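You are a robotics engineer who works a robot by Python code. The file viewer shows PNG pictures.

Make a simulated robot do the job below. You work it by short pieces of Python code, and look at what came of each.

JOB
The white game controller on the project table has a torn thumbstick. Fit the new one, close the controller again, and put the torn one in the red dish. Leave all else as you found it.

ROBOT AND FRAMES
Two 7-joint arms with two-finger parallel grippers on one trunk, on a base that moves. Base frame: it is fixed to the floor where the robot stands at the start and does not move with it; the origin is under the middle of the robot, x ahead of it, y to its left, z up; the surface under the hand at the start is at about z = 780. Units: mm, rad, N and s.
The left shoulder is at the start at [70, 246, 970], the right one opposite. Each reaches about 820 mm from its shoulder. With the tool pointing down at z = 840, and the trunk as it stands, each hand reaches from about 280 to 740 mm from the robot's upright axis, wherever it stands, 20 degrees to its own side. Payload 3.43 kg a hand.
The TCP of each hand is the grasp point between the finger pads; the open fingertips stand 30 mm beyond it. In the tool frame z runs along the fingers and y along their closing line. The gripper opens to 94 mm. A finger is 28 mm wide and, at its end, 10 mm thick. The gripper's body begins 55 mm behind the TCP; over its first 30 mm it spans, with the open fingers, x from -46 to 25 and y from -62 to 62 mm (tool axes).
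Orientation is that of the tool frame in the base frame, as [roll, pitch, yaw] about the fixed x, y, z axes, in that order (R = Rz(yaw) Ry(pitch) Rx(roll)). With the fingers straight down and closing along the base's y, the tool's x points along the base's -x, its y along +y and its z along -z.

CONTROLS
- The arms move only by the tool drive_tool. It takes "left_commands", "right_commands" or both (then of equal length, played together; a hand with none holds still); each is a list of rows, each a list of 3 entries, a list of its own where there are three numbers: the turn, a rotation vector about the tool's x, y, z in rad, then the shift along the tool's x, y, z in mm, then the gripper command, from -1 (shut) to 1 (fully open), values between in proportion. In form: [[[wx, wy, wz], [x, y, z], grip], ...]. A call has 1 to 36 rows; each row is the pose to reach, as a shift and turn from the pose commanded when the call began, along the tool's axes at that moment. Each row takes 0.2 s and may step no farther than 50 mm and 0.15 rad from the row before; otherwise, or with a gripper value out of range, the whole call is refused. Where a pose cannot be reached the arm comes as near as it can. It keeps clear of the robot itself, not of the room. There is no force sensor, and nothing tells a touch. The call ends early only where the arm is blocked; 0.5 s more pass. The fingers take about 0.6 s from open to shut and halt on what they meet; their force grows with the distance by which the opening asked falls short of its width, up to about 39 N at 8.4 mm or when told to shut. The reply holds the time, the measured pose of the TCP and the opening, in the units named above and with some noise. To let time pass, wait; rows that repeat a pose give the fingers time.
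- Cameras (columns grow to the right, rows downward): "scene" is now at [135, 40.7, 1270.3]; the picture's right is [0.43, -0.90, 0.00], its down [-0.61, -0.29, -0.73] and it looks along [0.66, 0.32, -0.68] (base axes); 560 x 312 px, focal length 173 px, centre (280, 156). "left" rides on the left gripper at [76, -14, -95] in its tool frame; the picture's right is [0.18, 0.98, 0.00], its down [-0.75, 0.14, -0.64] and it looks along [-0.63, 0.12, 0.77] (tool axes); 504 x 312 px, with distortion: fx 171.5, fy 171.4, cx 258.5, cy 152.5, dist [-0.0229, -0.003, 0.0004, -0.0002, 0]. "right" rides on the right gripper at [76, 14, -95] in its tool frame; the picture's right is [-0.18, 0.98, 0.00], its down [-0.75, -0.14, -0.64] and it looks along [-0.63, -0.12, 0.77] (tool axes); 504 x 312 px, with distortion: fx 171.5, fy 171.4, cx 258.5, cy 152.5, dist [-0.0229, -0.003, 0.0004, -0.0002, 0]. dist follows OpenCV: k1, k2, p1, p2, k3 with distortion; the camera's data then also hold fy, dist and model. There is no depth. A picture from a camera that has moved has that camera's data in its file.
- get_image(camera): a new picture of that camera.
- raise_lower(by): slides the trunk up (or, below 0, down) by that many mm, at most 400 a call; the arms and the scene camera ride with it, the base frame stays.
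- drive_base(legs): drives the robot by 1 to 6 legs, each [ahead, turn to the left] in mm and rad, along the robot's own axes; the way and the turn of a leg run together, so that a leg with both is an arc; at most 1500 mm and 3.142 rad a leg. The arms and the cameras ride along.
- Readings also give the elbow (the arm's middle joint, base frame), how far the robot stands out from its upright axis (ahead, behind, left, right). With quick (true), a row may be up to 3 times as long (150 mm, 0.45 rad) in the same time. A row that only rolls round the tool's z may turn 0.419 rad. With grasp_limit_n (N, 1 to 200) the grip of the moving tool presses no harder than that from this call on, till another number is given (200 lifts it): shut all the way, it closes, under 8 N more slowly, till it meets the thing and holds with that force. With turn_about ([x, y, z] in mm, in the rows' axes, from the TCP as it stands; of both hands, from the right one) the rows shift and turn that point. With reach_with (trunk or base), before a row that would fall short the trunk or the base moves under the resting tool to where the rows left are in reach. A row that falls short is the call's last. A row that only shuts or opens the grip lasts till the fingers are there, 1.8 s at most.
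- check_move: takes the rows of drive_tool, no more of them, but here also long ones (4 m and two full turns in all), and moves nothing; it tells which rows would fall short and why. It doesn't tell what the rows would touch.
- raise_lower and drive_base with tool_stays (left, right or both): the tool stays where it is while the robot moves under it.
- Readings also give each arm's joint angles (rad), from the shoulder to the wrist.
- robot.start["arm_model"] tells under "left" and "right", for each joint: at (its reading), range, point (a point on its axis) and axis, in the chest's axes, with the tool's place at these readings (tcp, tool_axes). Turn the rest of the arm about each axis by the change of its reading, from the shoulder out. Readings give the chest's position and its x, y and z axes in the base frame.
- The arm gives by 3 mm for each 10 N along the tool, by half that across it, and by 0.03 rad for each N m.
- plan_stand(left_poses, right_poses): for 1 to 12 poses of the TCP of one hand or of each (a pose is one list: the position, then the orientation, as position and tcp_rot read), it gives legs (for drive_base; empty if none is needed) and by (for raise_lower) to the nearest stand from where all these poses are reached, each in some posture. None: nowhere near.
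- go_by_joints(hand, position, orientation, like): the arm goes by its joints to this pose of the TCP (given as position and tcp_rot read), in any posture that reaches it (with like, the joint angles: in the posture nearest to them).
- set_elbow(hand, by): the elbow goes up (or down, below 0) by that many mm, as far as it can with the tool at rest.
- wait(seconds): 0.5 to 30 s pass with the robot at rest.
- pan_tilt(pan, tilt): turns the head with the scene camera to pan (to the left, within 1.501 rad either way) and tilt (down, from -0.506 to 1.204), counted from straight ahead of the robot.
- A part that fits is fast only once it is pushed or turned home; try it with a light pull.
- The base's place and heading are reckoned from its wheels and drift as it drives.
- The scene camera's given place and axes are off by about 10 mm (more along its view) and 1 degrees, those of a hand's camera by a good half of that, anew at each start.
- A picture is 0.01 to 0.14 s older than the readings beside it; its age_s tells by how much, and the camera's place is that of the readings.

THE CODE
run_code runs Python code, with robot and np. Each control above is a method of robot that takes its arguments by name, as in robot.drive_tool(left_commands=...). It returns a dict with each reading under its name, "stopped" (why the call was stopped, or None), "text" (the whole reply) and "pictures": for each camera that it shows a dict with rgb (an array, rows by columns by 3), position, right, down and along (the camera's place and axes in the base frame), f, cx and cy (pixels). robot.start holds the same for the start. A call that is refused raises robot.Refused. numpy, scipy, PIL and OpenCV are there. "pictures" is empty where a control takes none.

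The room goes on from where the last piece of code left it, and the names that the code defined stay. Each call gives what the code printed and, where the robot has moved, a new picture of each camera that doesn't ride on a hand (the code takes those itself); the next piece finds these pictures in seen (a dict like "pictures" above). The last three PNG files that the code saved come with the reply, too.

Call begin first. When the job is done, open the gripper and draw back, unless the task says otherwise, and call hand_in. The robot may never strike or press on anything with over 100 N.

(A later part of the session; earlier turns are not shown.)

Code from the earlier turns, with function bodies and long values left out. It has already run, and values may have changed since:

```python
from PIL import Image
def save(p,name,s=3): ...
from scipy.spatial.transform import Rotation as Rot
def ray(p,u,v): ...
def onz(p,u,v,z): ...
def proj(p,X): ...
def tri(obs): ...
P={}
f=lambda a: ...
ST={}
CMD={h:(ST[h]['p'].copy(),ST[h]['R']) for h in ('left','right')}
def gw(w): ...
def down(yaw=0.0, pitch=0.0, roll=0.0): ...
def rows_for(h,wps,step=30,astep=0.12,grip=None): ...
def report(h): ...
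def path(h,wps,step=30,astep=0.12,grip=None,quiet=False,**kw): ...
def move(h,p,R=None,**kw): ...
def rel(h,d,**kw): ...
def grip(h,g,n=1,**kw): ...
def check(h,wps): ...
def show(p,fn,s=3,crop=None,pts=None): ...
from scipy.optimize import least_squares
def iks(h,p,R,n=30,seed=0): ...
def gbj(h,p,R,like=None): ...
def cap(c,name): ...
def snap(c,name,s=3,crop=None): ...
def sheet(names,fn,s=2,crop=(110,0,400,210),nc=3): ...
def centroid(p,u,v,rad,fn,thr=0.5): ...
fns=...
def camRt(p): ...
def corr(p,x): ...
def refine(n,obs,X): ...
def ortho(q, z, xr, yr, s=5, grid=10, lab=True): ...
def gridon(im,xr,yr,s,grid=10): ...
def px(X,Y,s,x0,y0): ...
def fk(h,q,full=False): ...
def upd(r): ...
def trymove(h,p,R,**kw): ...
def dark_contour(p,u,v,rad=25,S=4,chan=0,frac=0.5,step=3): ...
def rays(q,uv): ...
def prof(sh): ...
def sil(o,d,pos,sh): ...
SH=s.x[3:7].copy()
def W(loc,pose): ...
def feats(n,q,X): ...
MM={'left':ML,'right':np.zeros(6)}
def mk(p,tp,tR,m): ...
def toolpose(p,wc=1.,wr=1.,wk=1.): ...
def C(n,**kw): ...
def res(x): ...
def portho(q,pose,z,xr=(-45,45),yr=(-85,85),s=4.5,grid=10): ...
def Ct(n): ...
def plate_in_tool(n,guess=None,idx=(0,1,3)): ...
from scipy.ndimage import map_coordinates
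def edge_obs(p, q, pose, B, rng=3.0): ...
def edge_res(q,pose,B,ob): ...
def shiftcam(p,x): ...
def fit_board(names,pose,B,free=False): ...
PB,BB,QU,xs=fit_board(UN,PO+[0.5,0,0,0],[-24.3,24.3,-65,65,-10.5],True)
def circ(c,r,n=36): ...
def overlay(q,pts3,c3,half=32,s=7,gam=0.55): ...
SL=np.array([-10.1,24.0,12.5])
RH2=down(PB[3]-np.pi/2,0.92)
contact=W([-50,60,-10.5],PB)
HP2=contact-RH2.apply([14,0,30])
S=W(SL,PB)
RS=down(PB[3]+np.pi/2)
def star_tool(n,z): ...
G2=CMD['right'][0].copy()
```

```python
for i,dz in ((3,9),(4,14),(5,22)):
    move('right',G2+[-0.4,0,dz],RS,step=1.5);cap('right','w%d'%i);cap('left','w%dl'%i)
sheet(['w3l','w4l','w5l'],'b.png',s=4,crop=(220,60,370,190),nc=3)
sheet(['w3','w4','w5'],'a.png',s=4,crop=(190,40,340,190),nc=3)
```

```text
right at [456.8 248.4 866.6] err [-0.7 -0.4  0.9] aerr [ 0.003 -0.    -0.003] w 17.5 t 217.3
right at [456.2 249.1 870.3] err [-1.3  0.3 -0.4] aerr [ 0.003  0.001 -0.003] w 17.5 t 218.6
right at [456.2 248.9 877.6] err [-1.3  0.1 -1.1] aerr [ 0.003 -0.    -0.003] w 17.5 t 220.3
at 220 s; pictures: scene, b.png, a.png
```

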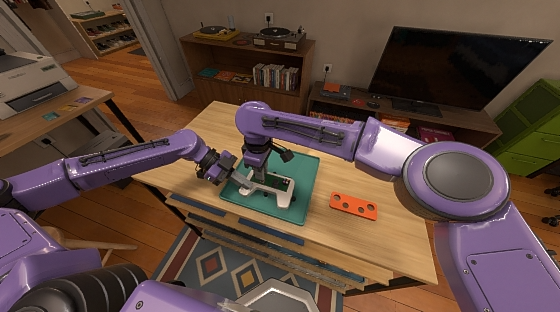

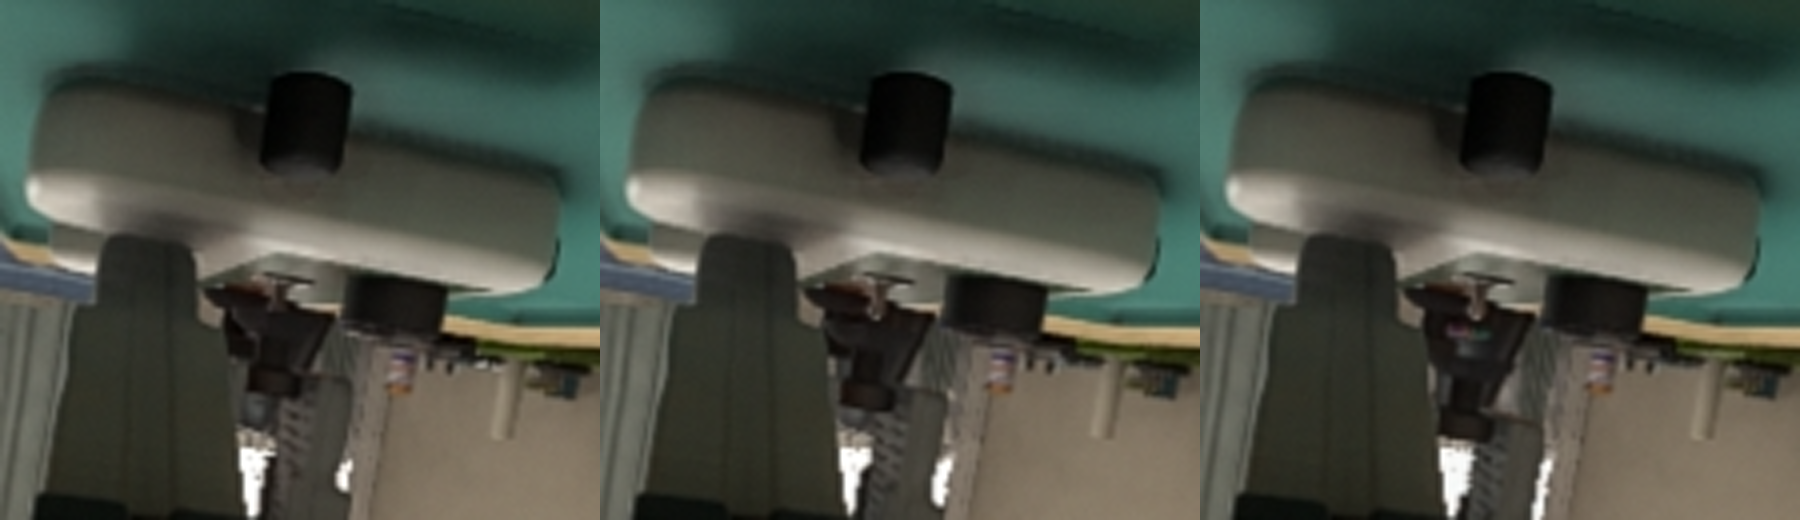

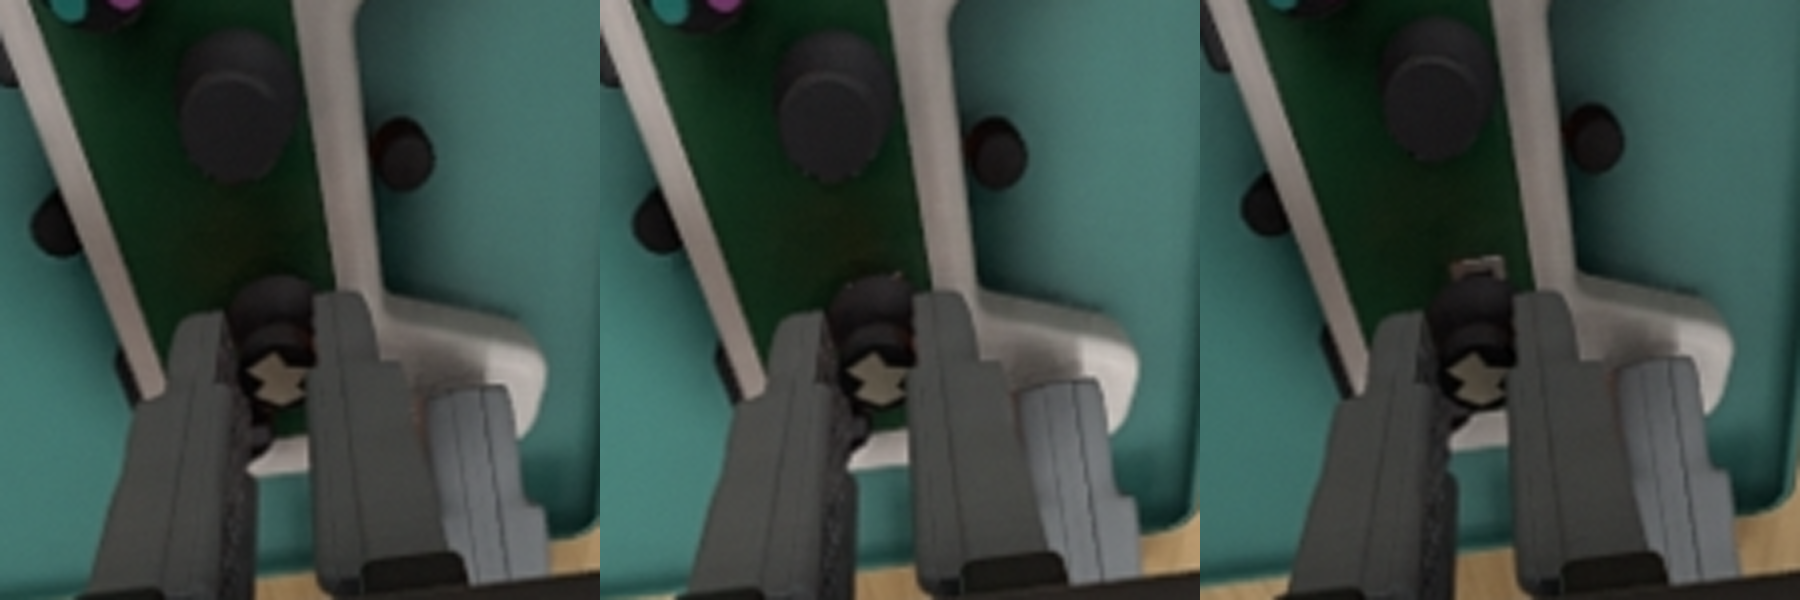

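```python
path('right',[(G2+[0,0,50],RS),([540,20,930],RS)],step=25)
move('left',HP2+[0,0,5],RH2,step=3)
move('left',HP2+[0,15,45],RH2,step=15)
grip('left',1.0)
T=W([-10.1,24,-2],PB)
poses=[(T+[0,-15,50],down(-1.447,0.55)),(T+[0,-5,58],down(-1.447)),(T+[0,0,65],down(-0.7,-0.45)),(T+[5,0,58],down(0.124)),(T+[20,0,55],down(0.124,0.55))]
for i,(p,R) in enumerate(poses):
    if trymove('left',p,R): robot.wait(seconds=0.5); cap('left','x%d'%i)
XN=[n for n in P if n[0]=='x']
PB2,_,QX,xs=fit_board(XN,PB,BB);print(PB2.round(3),xs.round(2)[:,:3])
ims=[overlay(QX[n],None,W([-10.1,24,-6],PB2),half=18,s=16,gam=0.7) for n in XN]
while len(ims)<6: ims.append(ims[0]*0)
Image.fromarray(np.vstack([np.hstack(ims[:3]),np.hstack(ims[3:])])).save('o.png')
```

```text
right at [538.9  21.1 930.5] err [-1.1  1.1  0.5] aerr [ 0.003  0.001 -0.003] w 17.5 t 223.9
left at [410.2 295.3 849.3] err [-0.8  0.6  1.2] aerr [-0.005  0.     0.002] w 0.4 t 225.3
left at [410.7 310.9 889.4] err [-0.3  1.2  1.3] aerr [-0.002  0.001 -0.   ] w 0.4 t 226.3
left at [411.2 310.9 889.2] err [0.2 1.2 1.1] aerr [-0.005  0.002 -0.   ] w 94.0 t 227.3
left at [456.3 233.2 873.1] err [-0.7 -0.5  0.8] aerr [ 0.002 -0.001 -0.001] w 94.0 t 228.7
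left at [456.4 244.4 880.5] err [-0.6  0.7  0.2] aerr [-0.002 -0.001 -0.003] w 94.0 t 230.8
left at [456.3 248.9 887.9] err [-0.7  0.2  0.6] aerr [-0.006  0.002 -0.003] w 94.0 t 233.4
left at [461.6 249.3 879.6] err [-0.4  0.6 -0.7] aerr [0.003 0.001 0.003] w 94.0 t 235.9
left at [476.9 250.  877.5] err [-0.1  1.3  0.2] aerr [ 0.002  0.001 -0.   ] w 94.0 t 237.9
n [87, 97, 80, 82, 68] rms 0.11330773218865584
[4.70496e+02 2.26859e+02 8.23877e+02 1.27000e-01] [[ 0.15 -0.82 -0.33]
 [-0.14  0.37 -0.16]
 [-0.18  0.69  0.42]
 [ 0.17  0.02  0.46]
 [ 0.   -0.35 -0.27]]
at 238 s; pictures: scene, o.png
```

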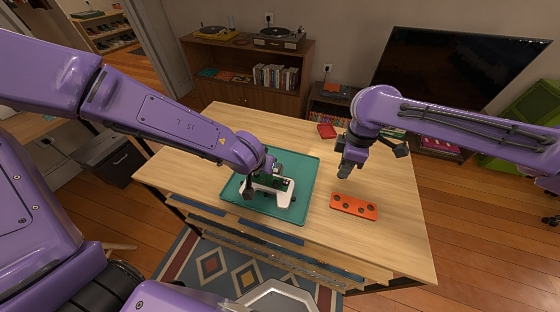

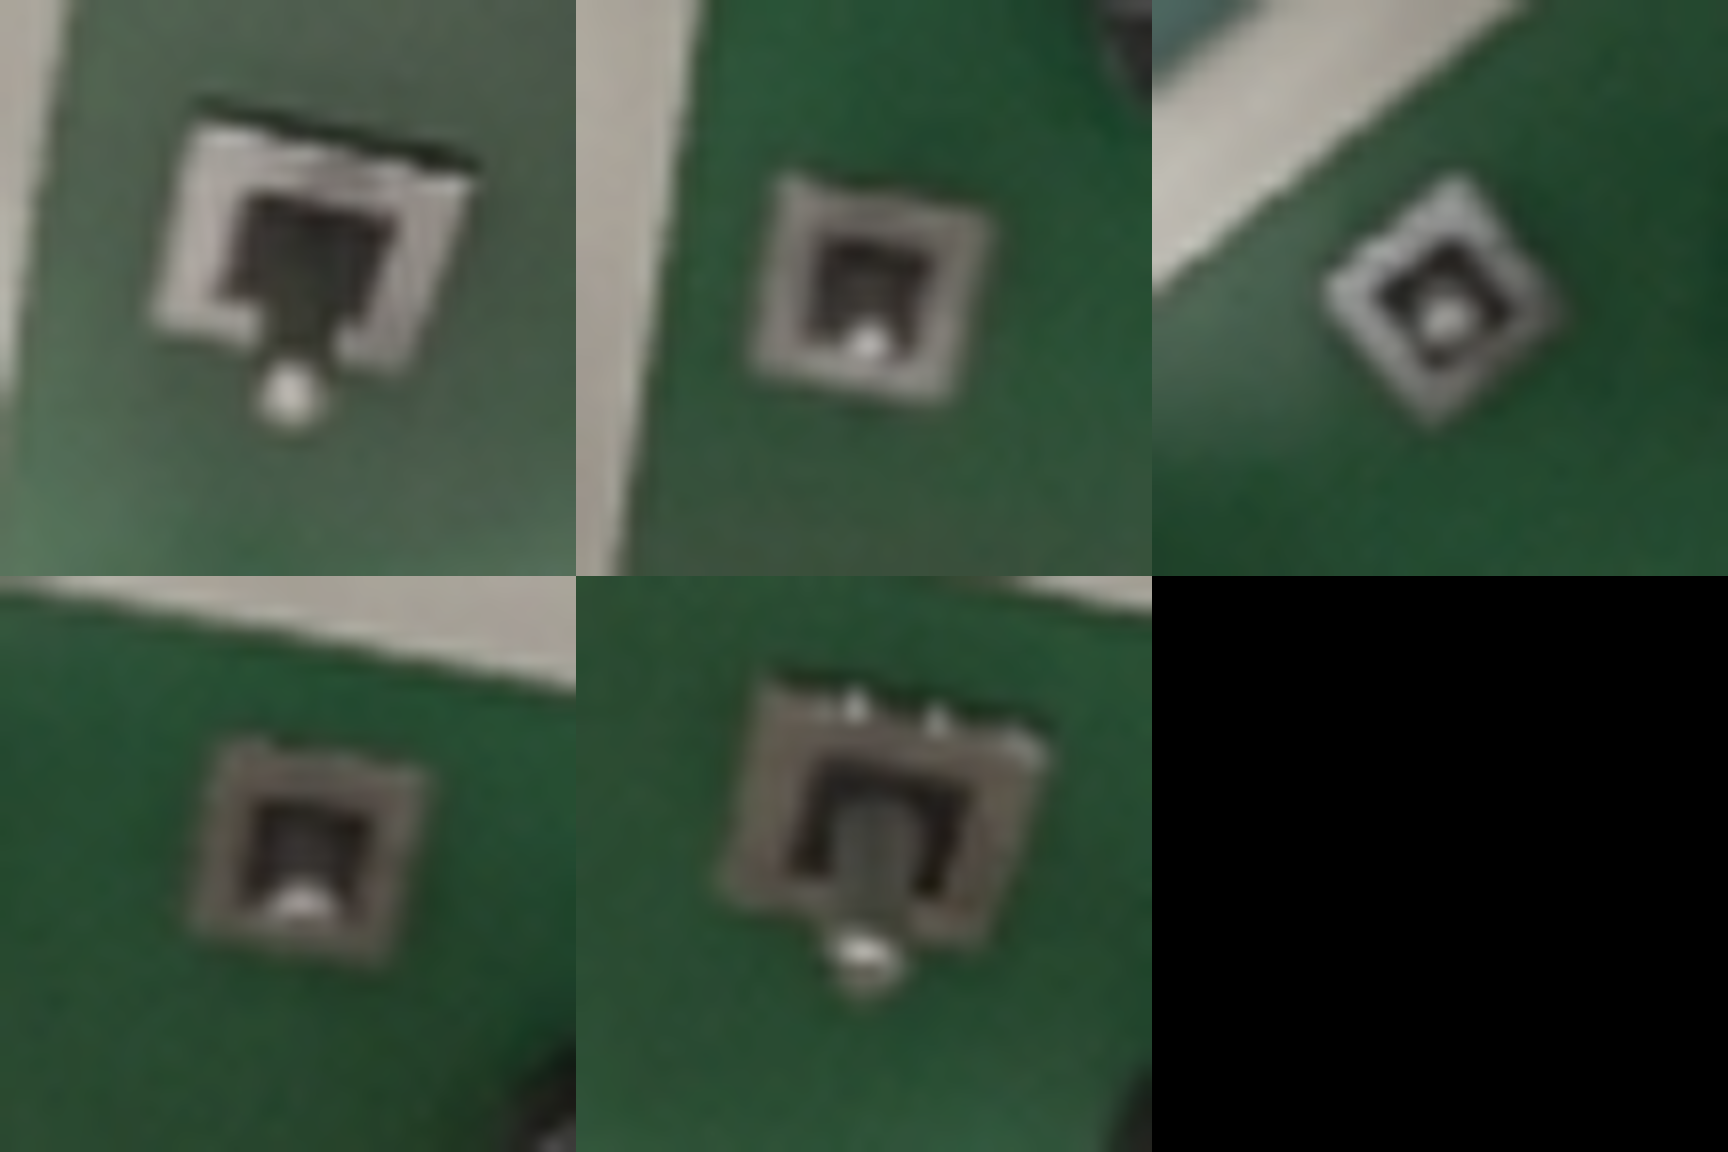

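```python
def ov_px(n,q,c3,X,Y,half=18,s=16):
    u,v=proj(q,c3)[0];x0=int(np.clip(u-half,0,504-2*half));y0=int(np.clip(v-half,0,312-2*half));return (X%576+.5)/s-.5+x0,(Y%576+.5)/s-.5+y0
def loc(X,pose): return Rot.from_euler('z',-pose[3]).apply(np.array(X)-pose[:3])
c3=W([-10.1,24,-6],PB2)
for nm,cl in [('tip',[(291,394),(868,342),(1445,320),(301,903),(864,960)]),
  ('c1',[(196,121),(780,171),(1318,290),(187,930),(0,0)])]:
    if nm=='tip':
        X,e=tri([(QX[n],*ov_px(n,QX[n],c3,*c)) for n,c in zip(XN,cl)]);print(nm,loc(X,PB2).round(2),e)
ims=[portho(QX[n],PB2,-8.8,(-22,2),(12,36),14,2) for n in XN]
Image.fromarray(np.hstack(ims)).save('o.png')
move('left',[470,330,930],down(0.124))
zr=857.9-836.8+803   # TCP height with the stick's skirt on the table
path('right',[([630,30,900],RS),([630,30,835],RS)],step=25)
move('right',[630,30,zr-0.7],step=4);cap('right','t0')
grip('right',gw(24));grip('right',gw(40));cap('right','t1')
rel('right',[0,0,80],step=20);cap('right','t2')
sheet(['t0','t1','t2'],'a.png',s=5,crop=(205,60,315,170),nc=3)
```

```text
tip [-10.55  23.61  -0.74] [0.2, 0.6, 0.1, 0.4, 0.4]
left at [469.5 327.2 929.8] err [-0.5 -2.8 -0.2] aerr [-0.005 -0.001 -0.002] w 94.0 t 240.0
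right at [629.5  30.2 835.8] err [-0.5  0.2  0.8] aerr [ 0.003  0.001 -0.003] w 17.5 t 242.8
right at [628.9  29.3 824.1] err [-1.1 -0.7  0.7] aerr [ 0.002  0.002 -0.005] w 17.5 t 243.8
right at [630.1  30.5 822.5] err [ 0.1  0.5 -0.9] aerr [ 0.002 -0.    -0.003] w 23.6 t 244.6
right at [630.3  30.6 822.3] err [ 0.3  0.6 -1.1] aerr [ 0.002  0.002 -0.003] w 39.9 t 245.2
right at [629.6  31.1 903.7] err [-0.4  1.1  0.3] aerr [ 0.002 -0.    -0.005] w 39.9 t 246.6
at 247 s; pictures: scene, o.png, a.png
```

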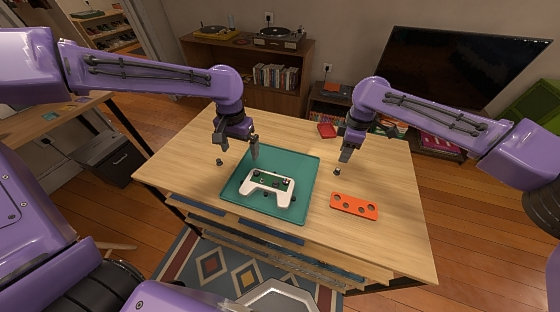

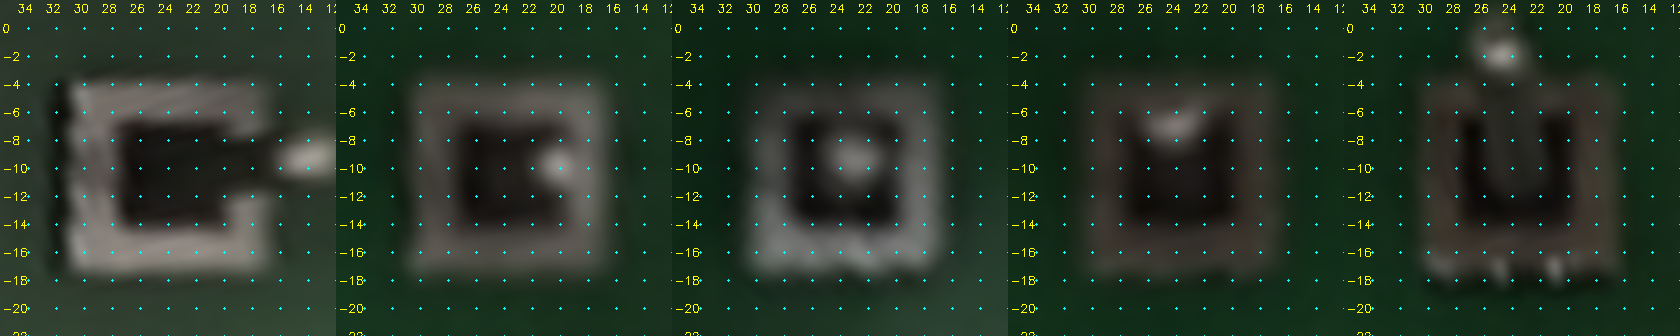

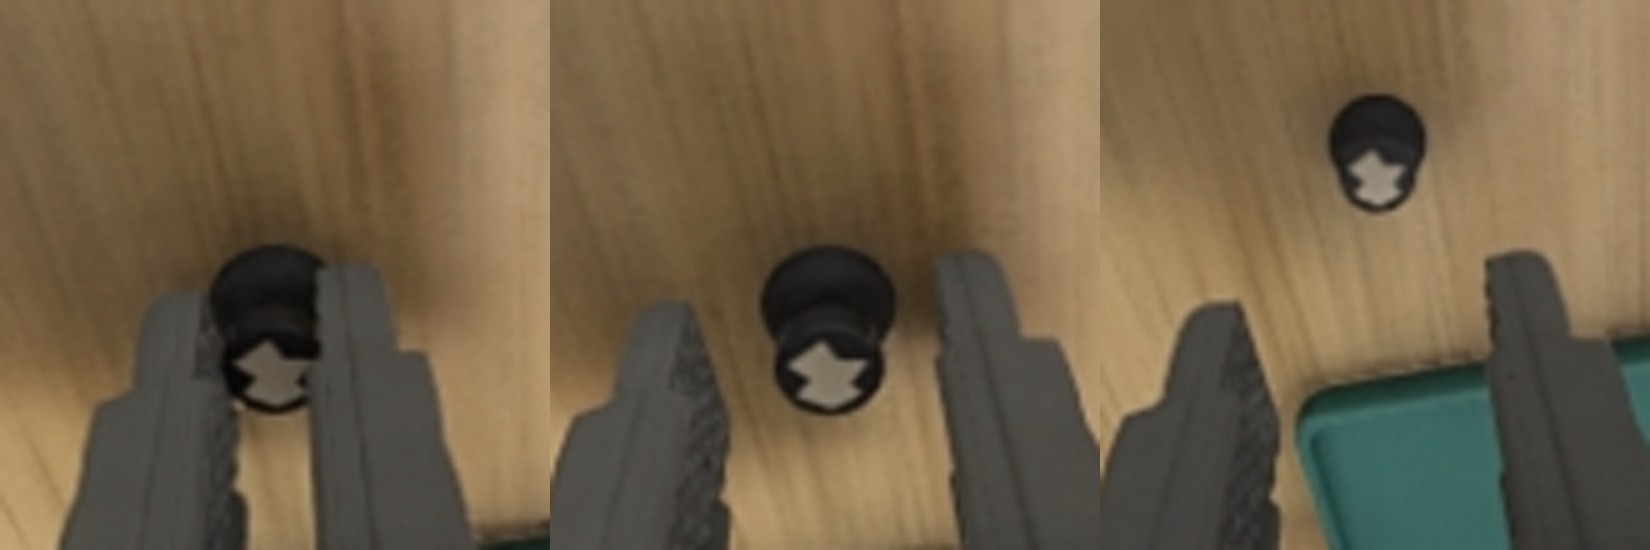

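```python
POST=np.array([-10.45,23.55,0.0])
move('right',[540,-20,930],RS)
RL=down(0.125)
move('left',[470,450,900],RL,grip=gw(44))
move('left',[470,450,850],RL);robot.wait(seconds=0.5);cap('left','y0')
move('left',[470,450,822.5],RL,step=8);robot.wait(seconds=0.5);cap('left','y1')
def stick_fit(n,q,guess,fixz=True):
    u,v=proj(q,np.array(guess)+[0,0,10])[0];cn=dark_contour(P[n],u,v,rad=22);o,d=rays(q,cn)
    if fixz: s=least_squares(lambda x:sil(o,d,np.r_[x,guess[2]],SH),guess[:2],loss='soft_l1',f_scale=.3);return np.r_[s.x,guess[2]],np.std(s.fun)
    s=least_squares(lambda x:sil(o,d,x,SH),guess,loss='soft_l1',f_scale=.3);return s.x,np.std(s.fun)
def Cd(n,R):  # camera with the TCP at the origin and the tool at R
    p=P[n];return mk(p,np.zeros(3),R,MM[p['hand']])
for n in('y0','y1','p2','p3'):
    print(n,stick_fit(n,C(n),np.array([470,450,782.])),stick_fit(n,C(n),np.array([470,450,782.]),False))
print(stick_fit('y1',Cd('y1',RL),np.array([0,0,-40.5])),stick_fit('y1',Cd('y1',RL),np.array([0,0,-40.5]),False))
show(P['y1'],'a.png',8,(200,80,320,180))
```

```text
right at [538.4 -20.3 929.1] err [-1.6 -0.3 -0.9] aerr [ 0.003 -0.001 -0.002] w 39.9 t 248.0
left at [468.  451.8 900.7] err [-2.   1.8  0.7] aerr [-0.004 -0.005 -0.003] w 61.6 t 249.7
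left at [470.3 450.7 849.4] err [ 0.3  0.7 -0.6] aerr [-0.005  0.    -0.001] w 45.7 t 250.9
left at [470.9 450.6 822.3] err [ 0.9  0.6 -0.2] aerr [-0.002 -0.001 -0.002] w 44.4 t 252.7
y0 (array([470.96284959, 448.99364158, 782.        ]), np.float64(0.14709543400624786)) (array([470.67936372, 448.91117414, 782.57916876]), np.float64(0.14687148124105148))
y1 (array([470.35493549, 449.81786247, 782.        ]), np.float64(0.514667489853639)) (array([468.83340464, 449.39184493, 784.57072933]), np.float64(0.5370076342723888))
p2 (array([470.57676138, 449.54252312, 782.        ]), np.float64(0.18643322034935408)) (array([469.57256549, 449.25446244, 783.66379272]), np.float64(0.20579733215666696))
p3 (array([470.14446238, 449.76844695, 782.        ]), np.float64(0.14119885541444174)) (array([470.02876841, 449.73372356, 782.26452883]), np.float64(0.14084284106618983))
(array([ -0.16502254,  -0.43632544, -40.5       ]), np.float64(0.4239580107418294)) (array([ -1.12711569,  -0.70484322, -38.87187567]), np.float64(0.43757365653552427))
at 253 s; pictures: scene, a.png
```

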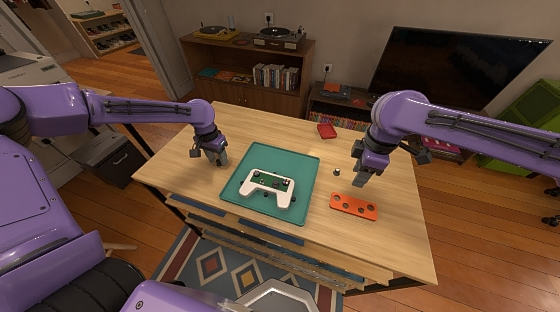

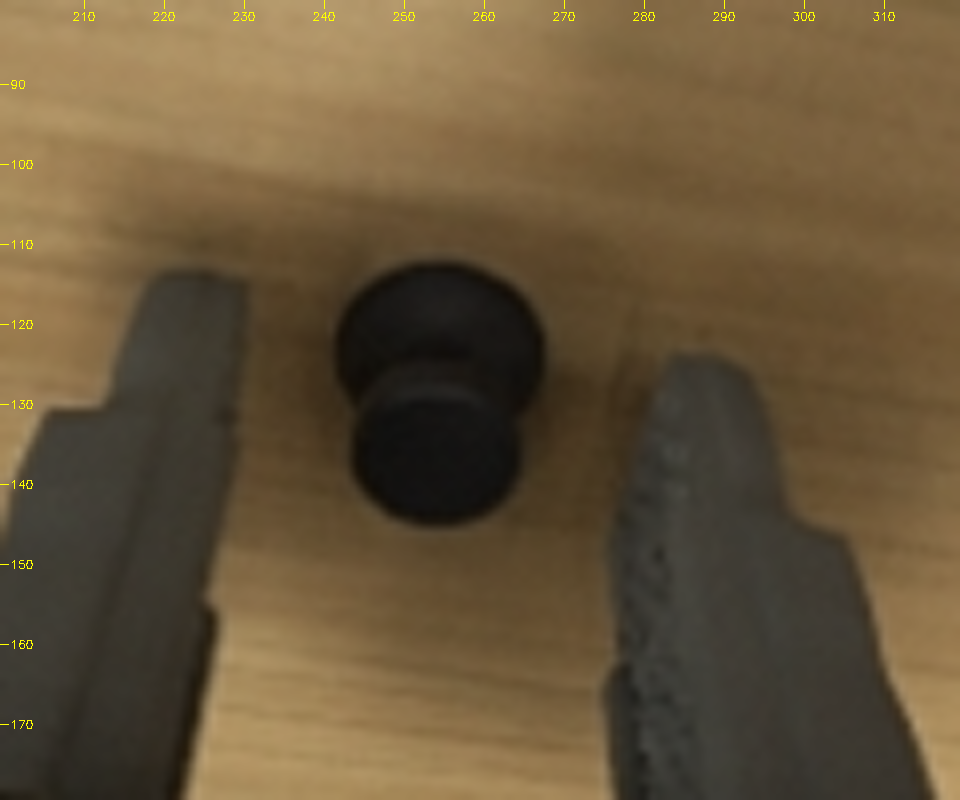

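```python
grip('left',-1,grasp_limit_n=35);robot.wait(seconds=0.5);cap('left','y2')
move('left',[470,450,880],RL,step=15);robot.wait(seconds=0.5);cap('left','y3')
def radial_edges(n,q,c3,r,angs,chan=lambda g:g[...,0],rng=3.0,minc=25):
    w=chan(np.asarray(P[n]['rgb']).astype(float));out=[]
    for t in angs:
        e=np.array([np.cos(t),np.sin(t),0]);tv=np.array([-e[1],e[0],0])
        a,b,c=proj(q,[c3+r*e,c3+(r+1)*e,c3+r*e+.1*tv]);tt=(c-a)/np.linalg.norm(c-a);nn=np.array([-tt[1],tt[0]]);nn*=np.sign(nn@(b-a))
        ss=np.arange(-rng,rng+.01,.25);xy=a+ss[:,None]*nn;v=map_coordinates(w,[xy[:,1],xy[:,0]],order=1);lo,hi=v[:3].mean(),v[-3:].mean()
        if hi-lo<minc: continue
        k=np.argmax(v>(lo+hi)/2)
        if k==0: continue
        out.append(a+(ss[k-1]+.25*((lo+hi)/2-v[k-1])/(v[k]-v[k-1]))*nn)
    return np.array(out)
def inhand(n,z=-40.5,g=(0,0)):
    q=Cd(n,down(0));out=[]
    for zz,r,angs in((0,SH[0],np.pi+np.linspace(-.75,.95,18)),(SH[1],SH[2],np.linspace(-.6,.6,12))):
        c=np.array([g[0],g[1],z+zz]);e=radial_edges(n,q,c,r,angs);o,d=rays(q,e);X=o+d*((c[2]-o[2])/d[:,2:3])
        s=least_squares(lambda x:np.hypot(X[:,0]-x[0],X[:,1]-x[1])-r,c[:2],loss='soft_l1',f_scale=.2);out.append(np.r_[s.x,len(e),np.std(s.fun)])
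    return np.round(out,2)
for n in('y1','y2','y3'): print(n,inhand(n).tolist(),toolpose(P[n])[0])
sheet(['y1','y2','y3'],'a.png',s=8,crop=(220,95,290,165),nc=3)
```

```text
left at [470.7 450.6 822.1] err [ 0.7  0.6 -0.4] aerr [-0.004 -0.002 -0.002] w 17.4 t 254.3
left at [468.6 450.  881.3] err [-1.4  0.   1.3] aerr [-0.004 -0.002 -0.001] w 17.4 t 256.2
y1 [[-0.58, -0.5, 18.0, 0.06], [0.05, -0.52, 12.0, 0.05]] [470.32317395 450.28927565 822.73227205]
y2 [[-0.54, 0.1, 18.0, 0.06], [0.01, 0.26, 12.0, 0.11]] [470.09393462 450.20399485 822.59764015]
y3 [[-0.47, 0.07, 18.0, 0.03], [-0.14, 0.32, 12.0, 0.19]] [469.06414135 450.3984548  880.63994851]
at 257 s; pictures: scene, a.png
```

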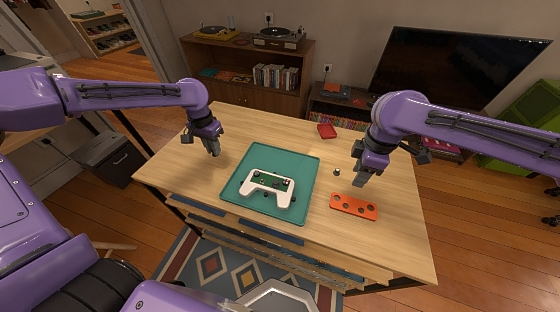

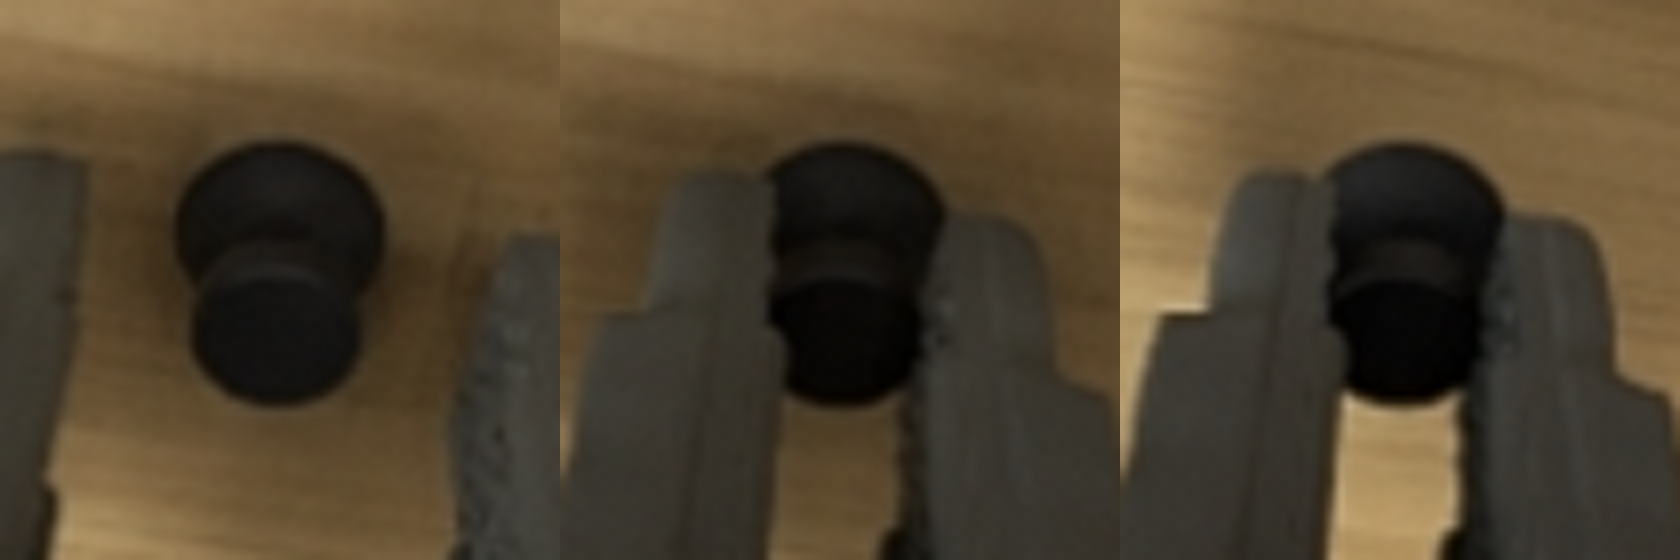

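```python
RI=down(PB2[3]-np.pi/2);OFF=Rot.from_euler('z',PB2[3]-np.pi/2).apply([-0.3,0.15,-40.5])
PW=W(POST,PB2);print(PW,OFF)
path('left',[([470,400,920],down(-0.5)),(PW-OFF+[0,0,35],RI)],step=25)
move('left',PW-OFF+[0,0,8],RI,step=8)
RV=down(PB2[3]+0.85,0.85);VP=PW+np.array([-100*np.cos(PB2[3]+.85),-100*np.sin(PB2[3]+.85),36])
print(VP)
if trymove('right',[430,60,920],down(1.1,0.5),grip=1.0):
    trymove('right',VP+[-10,-20,20],RV); trymove('right',VP,RV,step=10)
print(ST['right']['q'])
robot.wait(seconds=0.5)
snap('left','i0',s=6,crop=(170,20,370,190));snap('right','i0r',s=8,crop=(180,70,340,190))
```

```text
[457.1484204  248.8961987  823.87685005] [  0.11081058   0.31657703 -40.5       ]
left at [457.5 249.1 898.1] err [ 0.5  0.5 -1.3] aerr [-0.     0.001 -0.004] w 17.4 t 260.0
left at [455.9 248.6 872.6] err [-1.1  0.   0.2] aerr [ 0.002 -0.    -0.002] w 17.4 t 261.3
[401.19300271 166.0168211  859.87685005]
right at [429.2  59.7 920.2] err [-0.8 -0.3  0.2] aerr [-0.004 -0.001 -0.001] w 93.6 t 263.2
right at [390.  145.2 881.8] err [-1.2 -0.8  1.9] aerr [-0.002  0.003 -0.001] w 93.6 t 264.7
right at [401.4 167.4 860.8] err [0.2 1.4 0.9] aerr [-0.002  0.003 -0.001] w 93.6 t 265.7
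[1.92, 0.253, 1.185, 2.244, -2.149, -1.091, 1.909]
at 266 s; pictures: scene, i0.png, i0r.png
```

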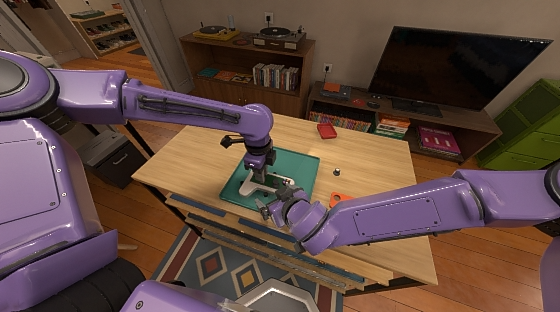

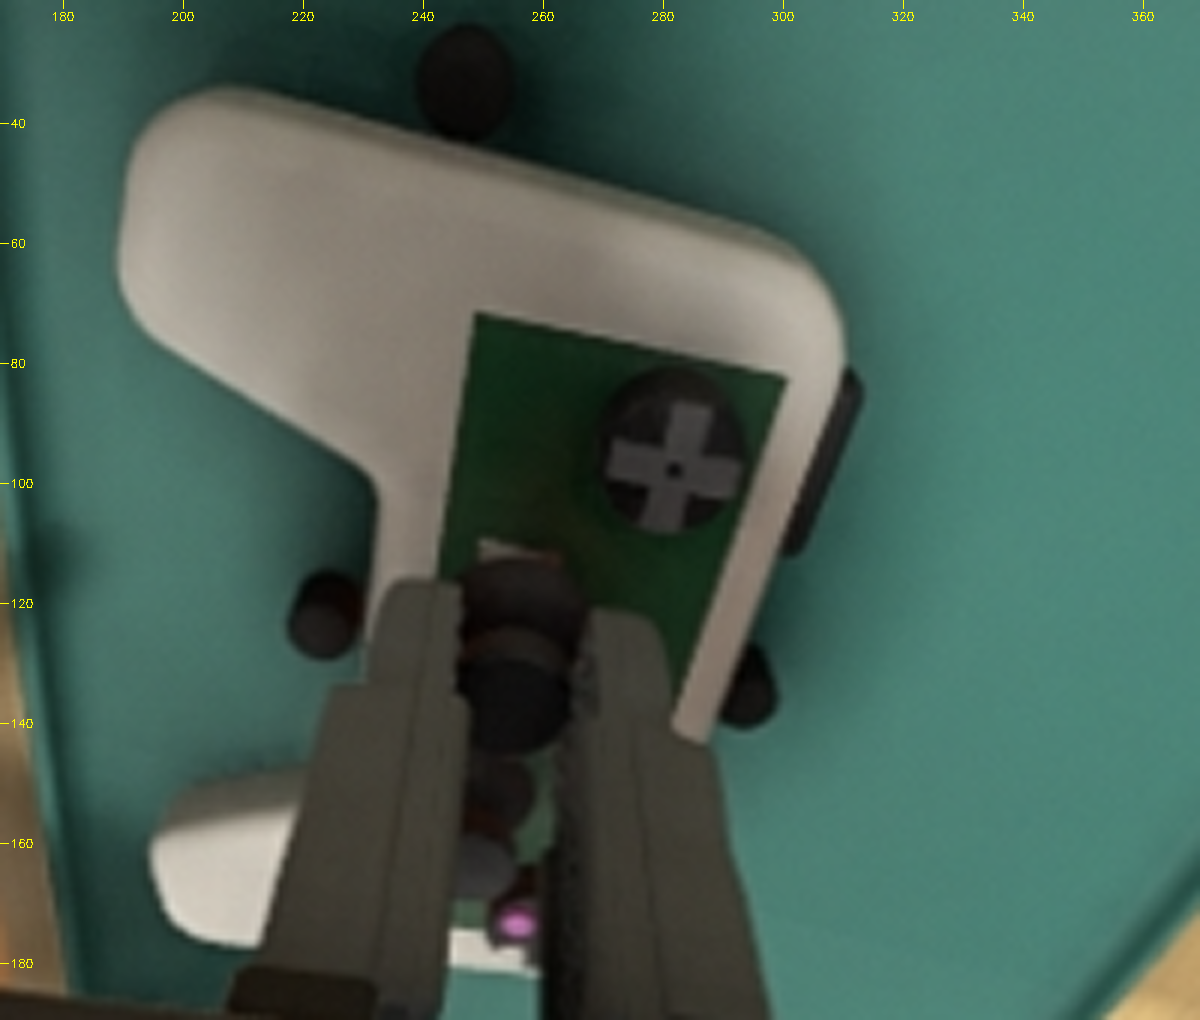

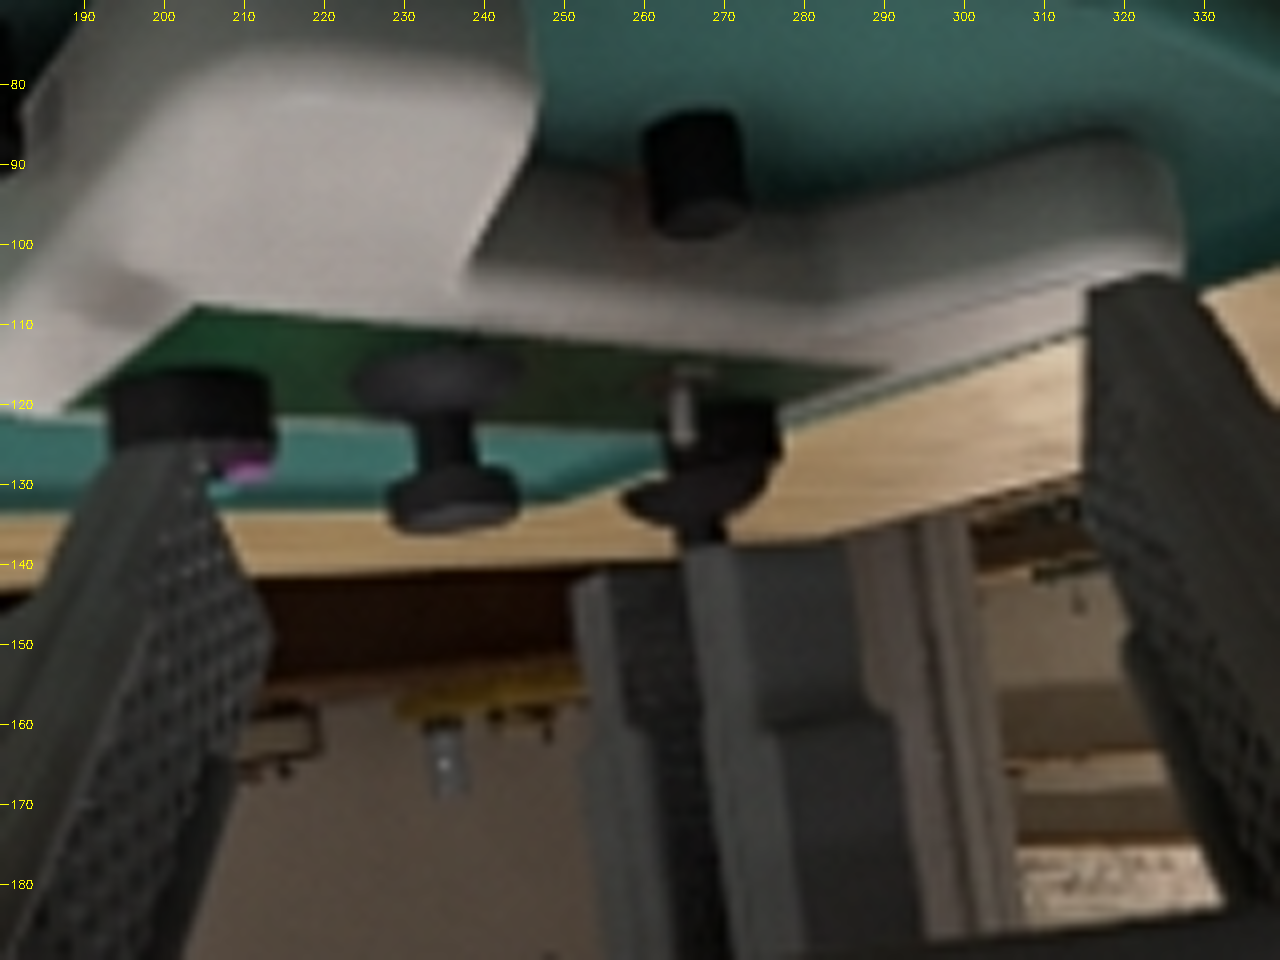

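```python
def cam_on_board(n,pose,B=None,sig=(1.5,1.5,.6,.002,.002,.003)):
    B=B or BB;p=P[n];x=np.zeros(6)
    for it in range(2):
        ob=edge_obs(p,shiftcam(p,x),pose,B)
        s=least_squares(lambda x:np.r_[edge_res(shiftcam(p,x),pose,B,ob)/.5,x/np.array(sig)],x,loss='soft_l1');x=s.x
    tp,tR=toolpose(p);return shiftcam(p,x),tp+x[:3],Rot.from_rotvec(x[3:])*tR,x,np.bincount(ob[:,0].astype(int),minlength=4),np.std(s.fun[:-6])*.5
STK=down(0).inv().apply([-0.3,0.15,-40.5])
def stick_off(n):
    q,tp,tR,x,cnt,rms=cam_on_board(n,PB2);X=tp+tR.apply(STK);d=loc(X,PB2)-POST
    print(n,'off',d.round(2),'corr',x[:3].round(2),cnt,round(rms,2),'axis',tR.apply([0,0,-1]).round(3));return d,X
def sideview(n,X,fn):
    q=cam_on_board(n,PB2)[0]
    pts=np.vstack([circ(X,12.6,24),circ(X+[0,0,9],3.6,8),[W(POST+[0,0,z],PB2) for z in range(-8,1)],W(circ([-10.45,-23.9,-8.3],12.6,24),PB2),W(circ([-10.45,-23.9,12.3],9.1,24),PB2)])
    a=overlay(q,pts,W([-10,6,2],PB2),half=30,s=14,gam=.6);b=overlay(q,None,W([-10,6,2],PB2),half=30,s=14,gam=.6)
    Image.fromarray(np.hstack([a,b])).save(fn)
d,X=stick_off('i0');sideview('i0r',X,'a.png')
```

```text
i0 off [-0.32  0.84  7.81] corr [ 0.06  0.95 -0.19] [13 16  2 15] 0.08 axis [ 0.001 -0.     1.   ]
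at 266 s; pictures: a.png
```

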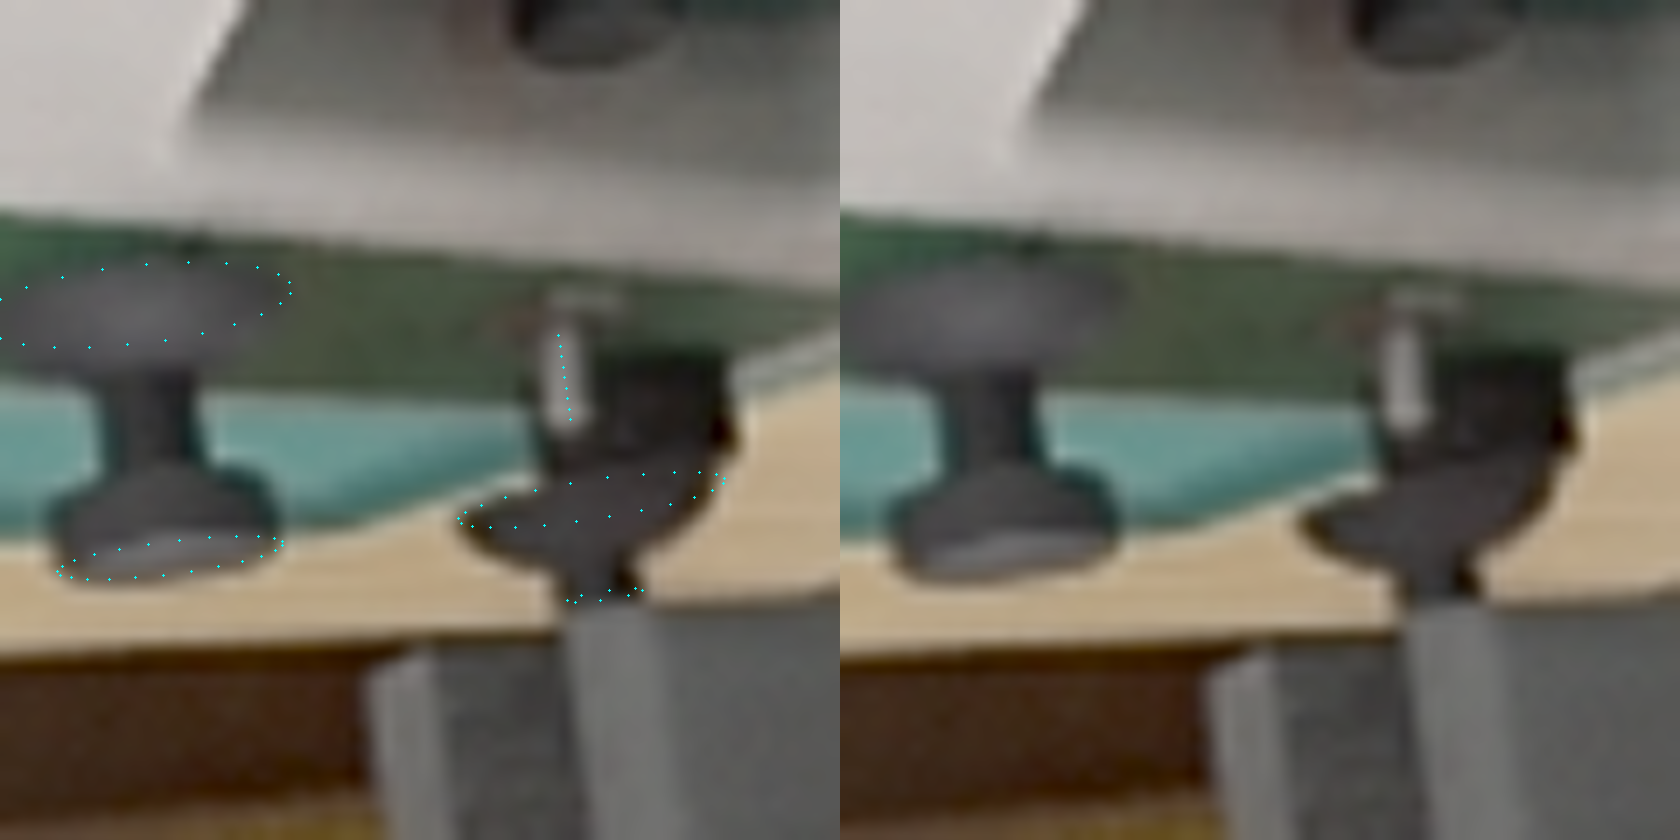

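```python
RB=Rot.from_euler('z',PB2[3])
rel('left',RB.apply([0.3,-0.7,-5.5]),step=2);robot.wait(seconds=0.5)
cap('left','i1');cap('right','i1r');d,X=stick_off('i1');sideview('i1r',X,'a.png')
```

```text
left at [456.9 246.9 866.2] err [-0.5 -1.  -0.7] aerr [ 0.002 -0.    -0.002] w 17.4 t 267.3
i1 off [0.07 0.24 1.47] corr [-0.13  1.24 -0.35] [13 16  3 15] 0.09 axis [ 0.    -0.001  1.   ]
at 268 s; pictures: scene, a.png
```

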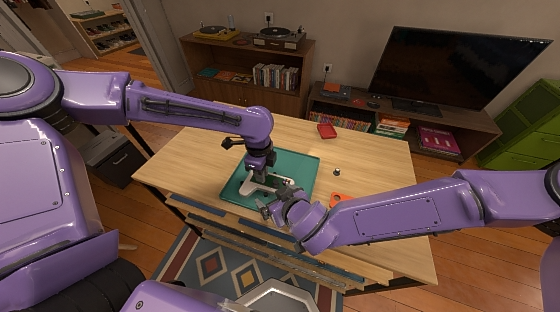

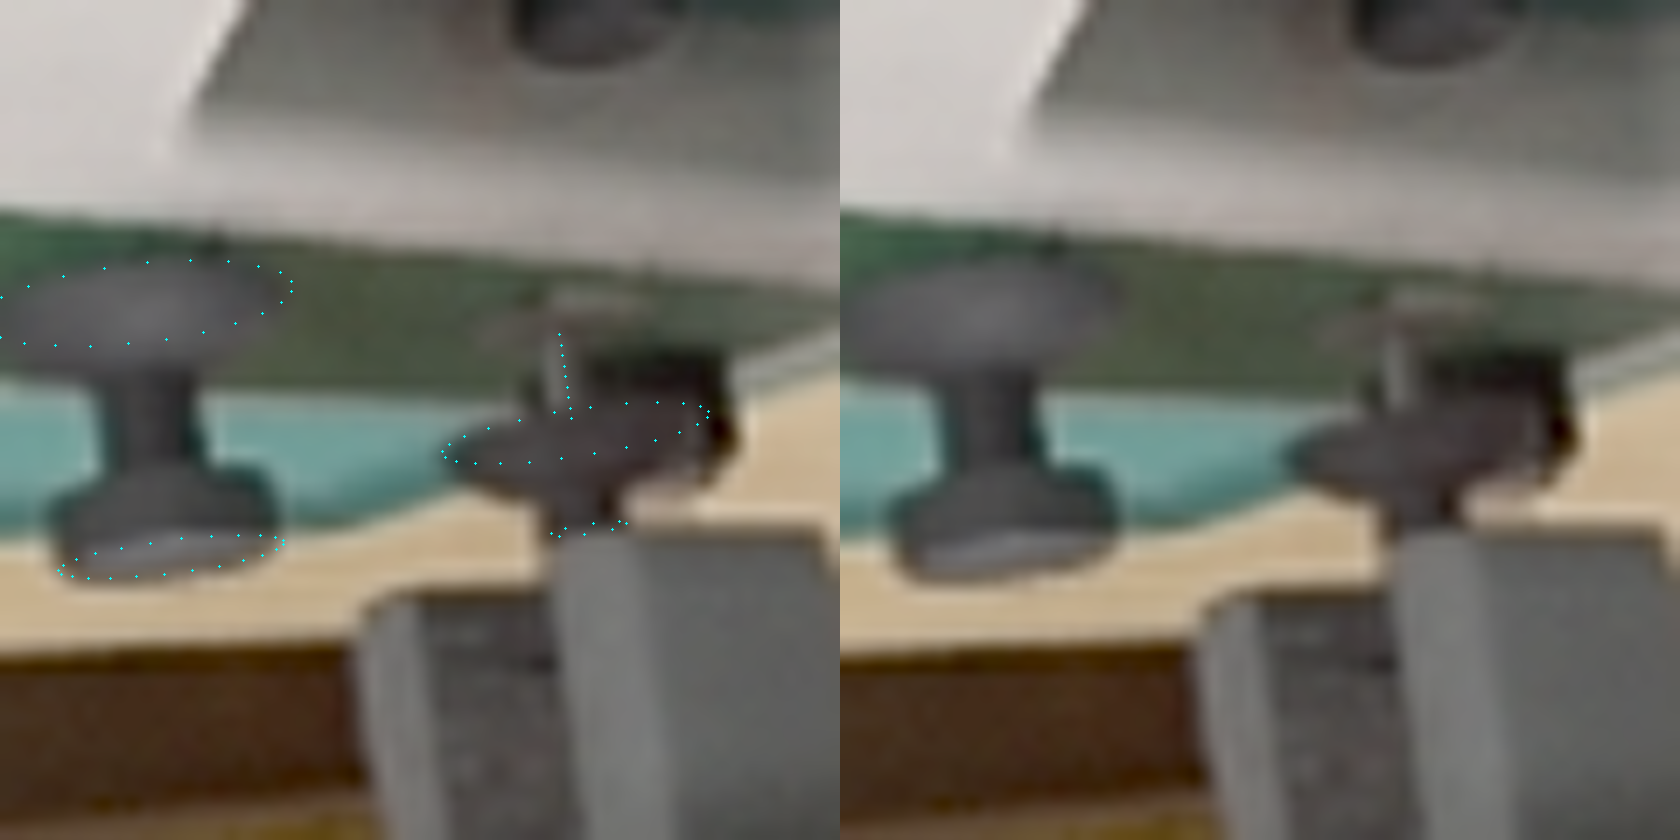

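```python
for i in (2,3,4):
    rel('left',[0,0,-3.2],step=1.1)
    cap('left','i%d'%i);cap('right','i%dr'%i);d,X=stick_off('i%d'%i)
sideview('i4r',X,'a.png')
sheet(['i2','i3','i4'],'b.png',s=6,crop=(215,70,315,170),nc=3)
```

```text
left at [457.2 248.3 864. ] err [-0.2  0.4  0.3] aerr [ 0.002 -0.    -0.002] w 17.4 t 268.8
i2 off [-0.13  0.01 -0.31] corr [-0.91  0.82 -0.03] [12 16  2 14] 0.08 axis [ 0.    -0.001  1.   ]
left at [456.5 249.  862.1] err [-0.9  1.1  1.6] aerr [ 0.002 -0.    -0.002] w 17.4 t 269.5
i3 off [-0.09 -0.05 -2.17] corr [-0.16  0.32  0.19] [12 16  2 15] 0.09 axis [-0.    -0.001  1.   ]
left at [456.7 249.1 859.2] err [-0.7  1.2  1.9] aerr [-0.003 -0.002 -0.002] w 17.4 t 270.4
i4 off [-0.04  0.11 -4.29] corr [0.09 0.14 1.04] [12 16  2 16] 0.09 axis [-0.002  0.002  1.   ]
at 270 s; pictures: scene, a.png, b.png
```

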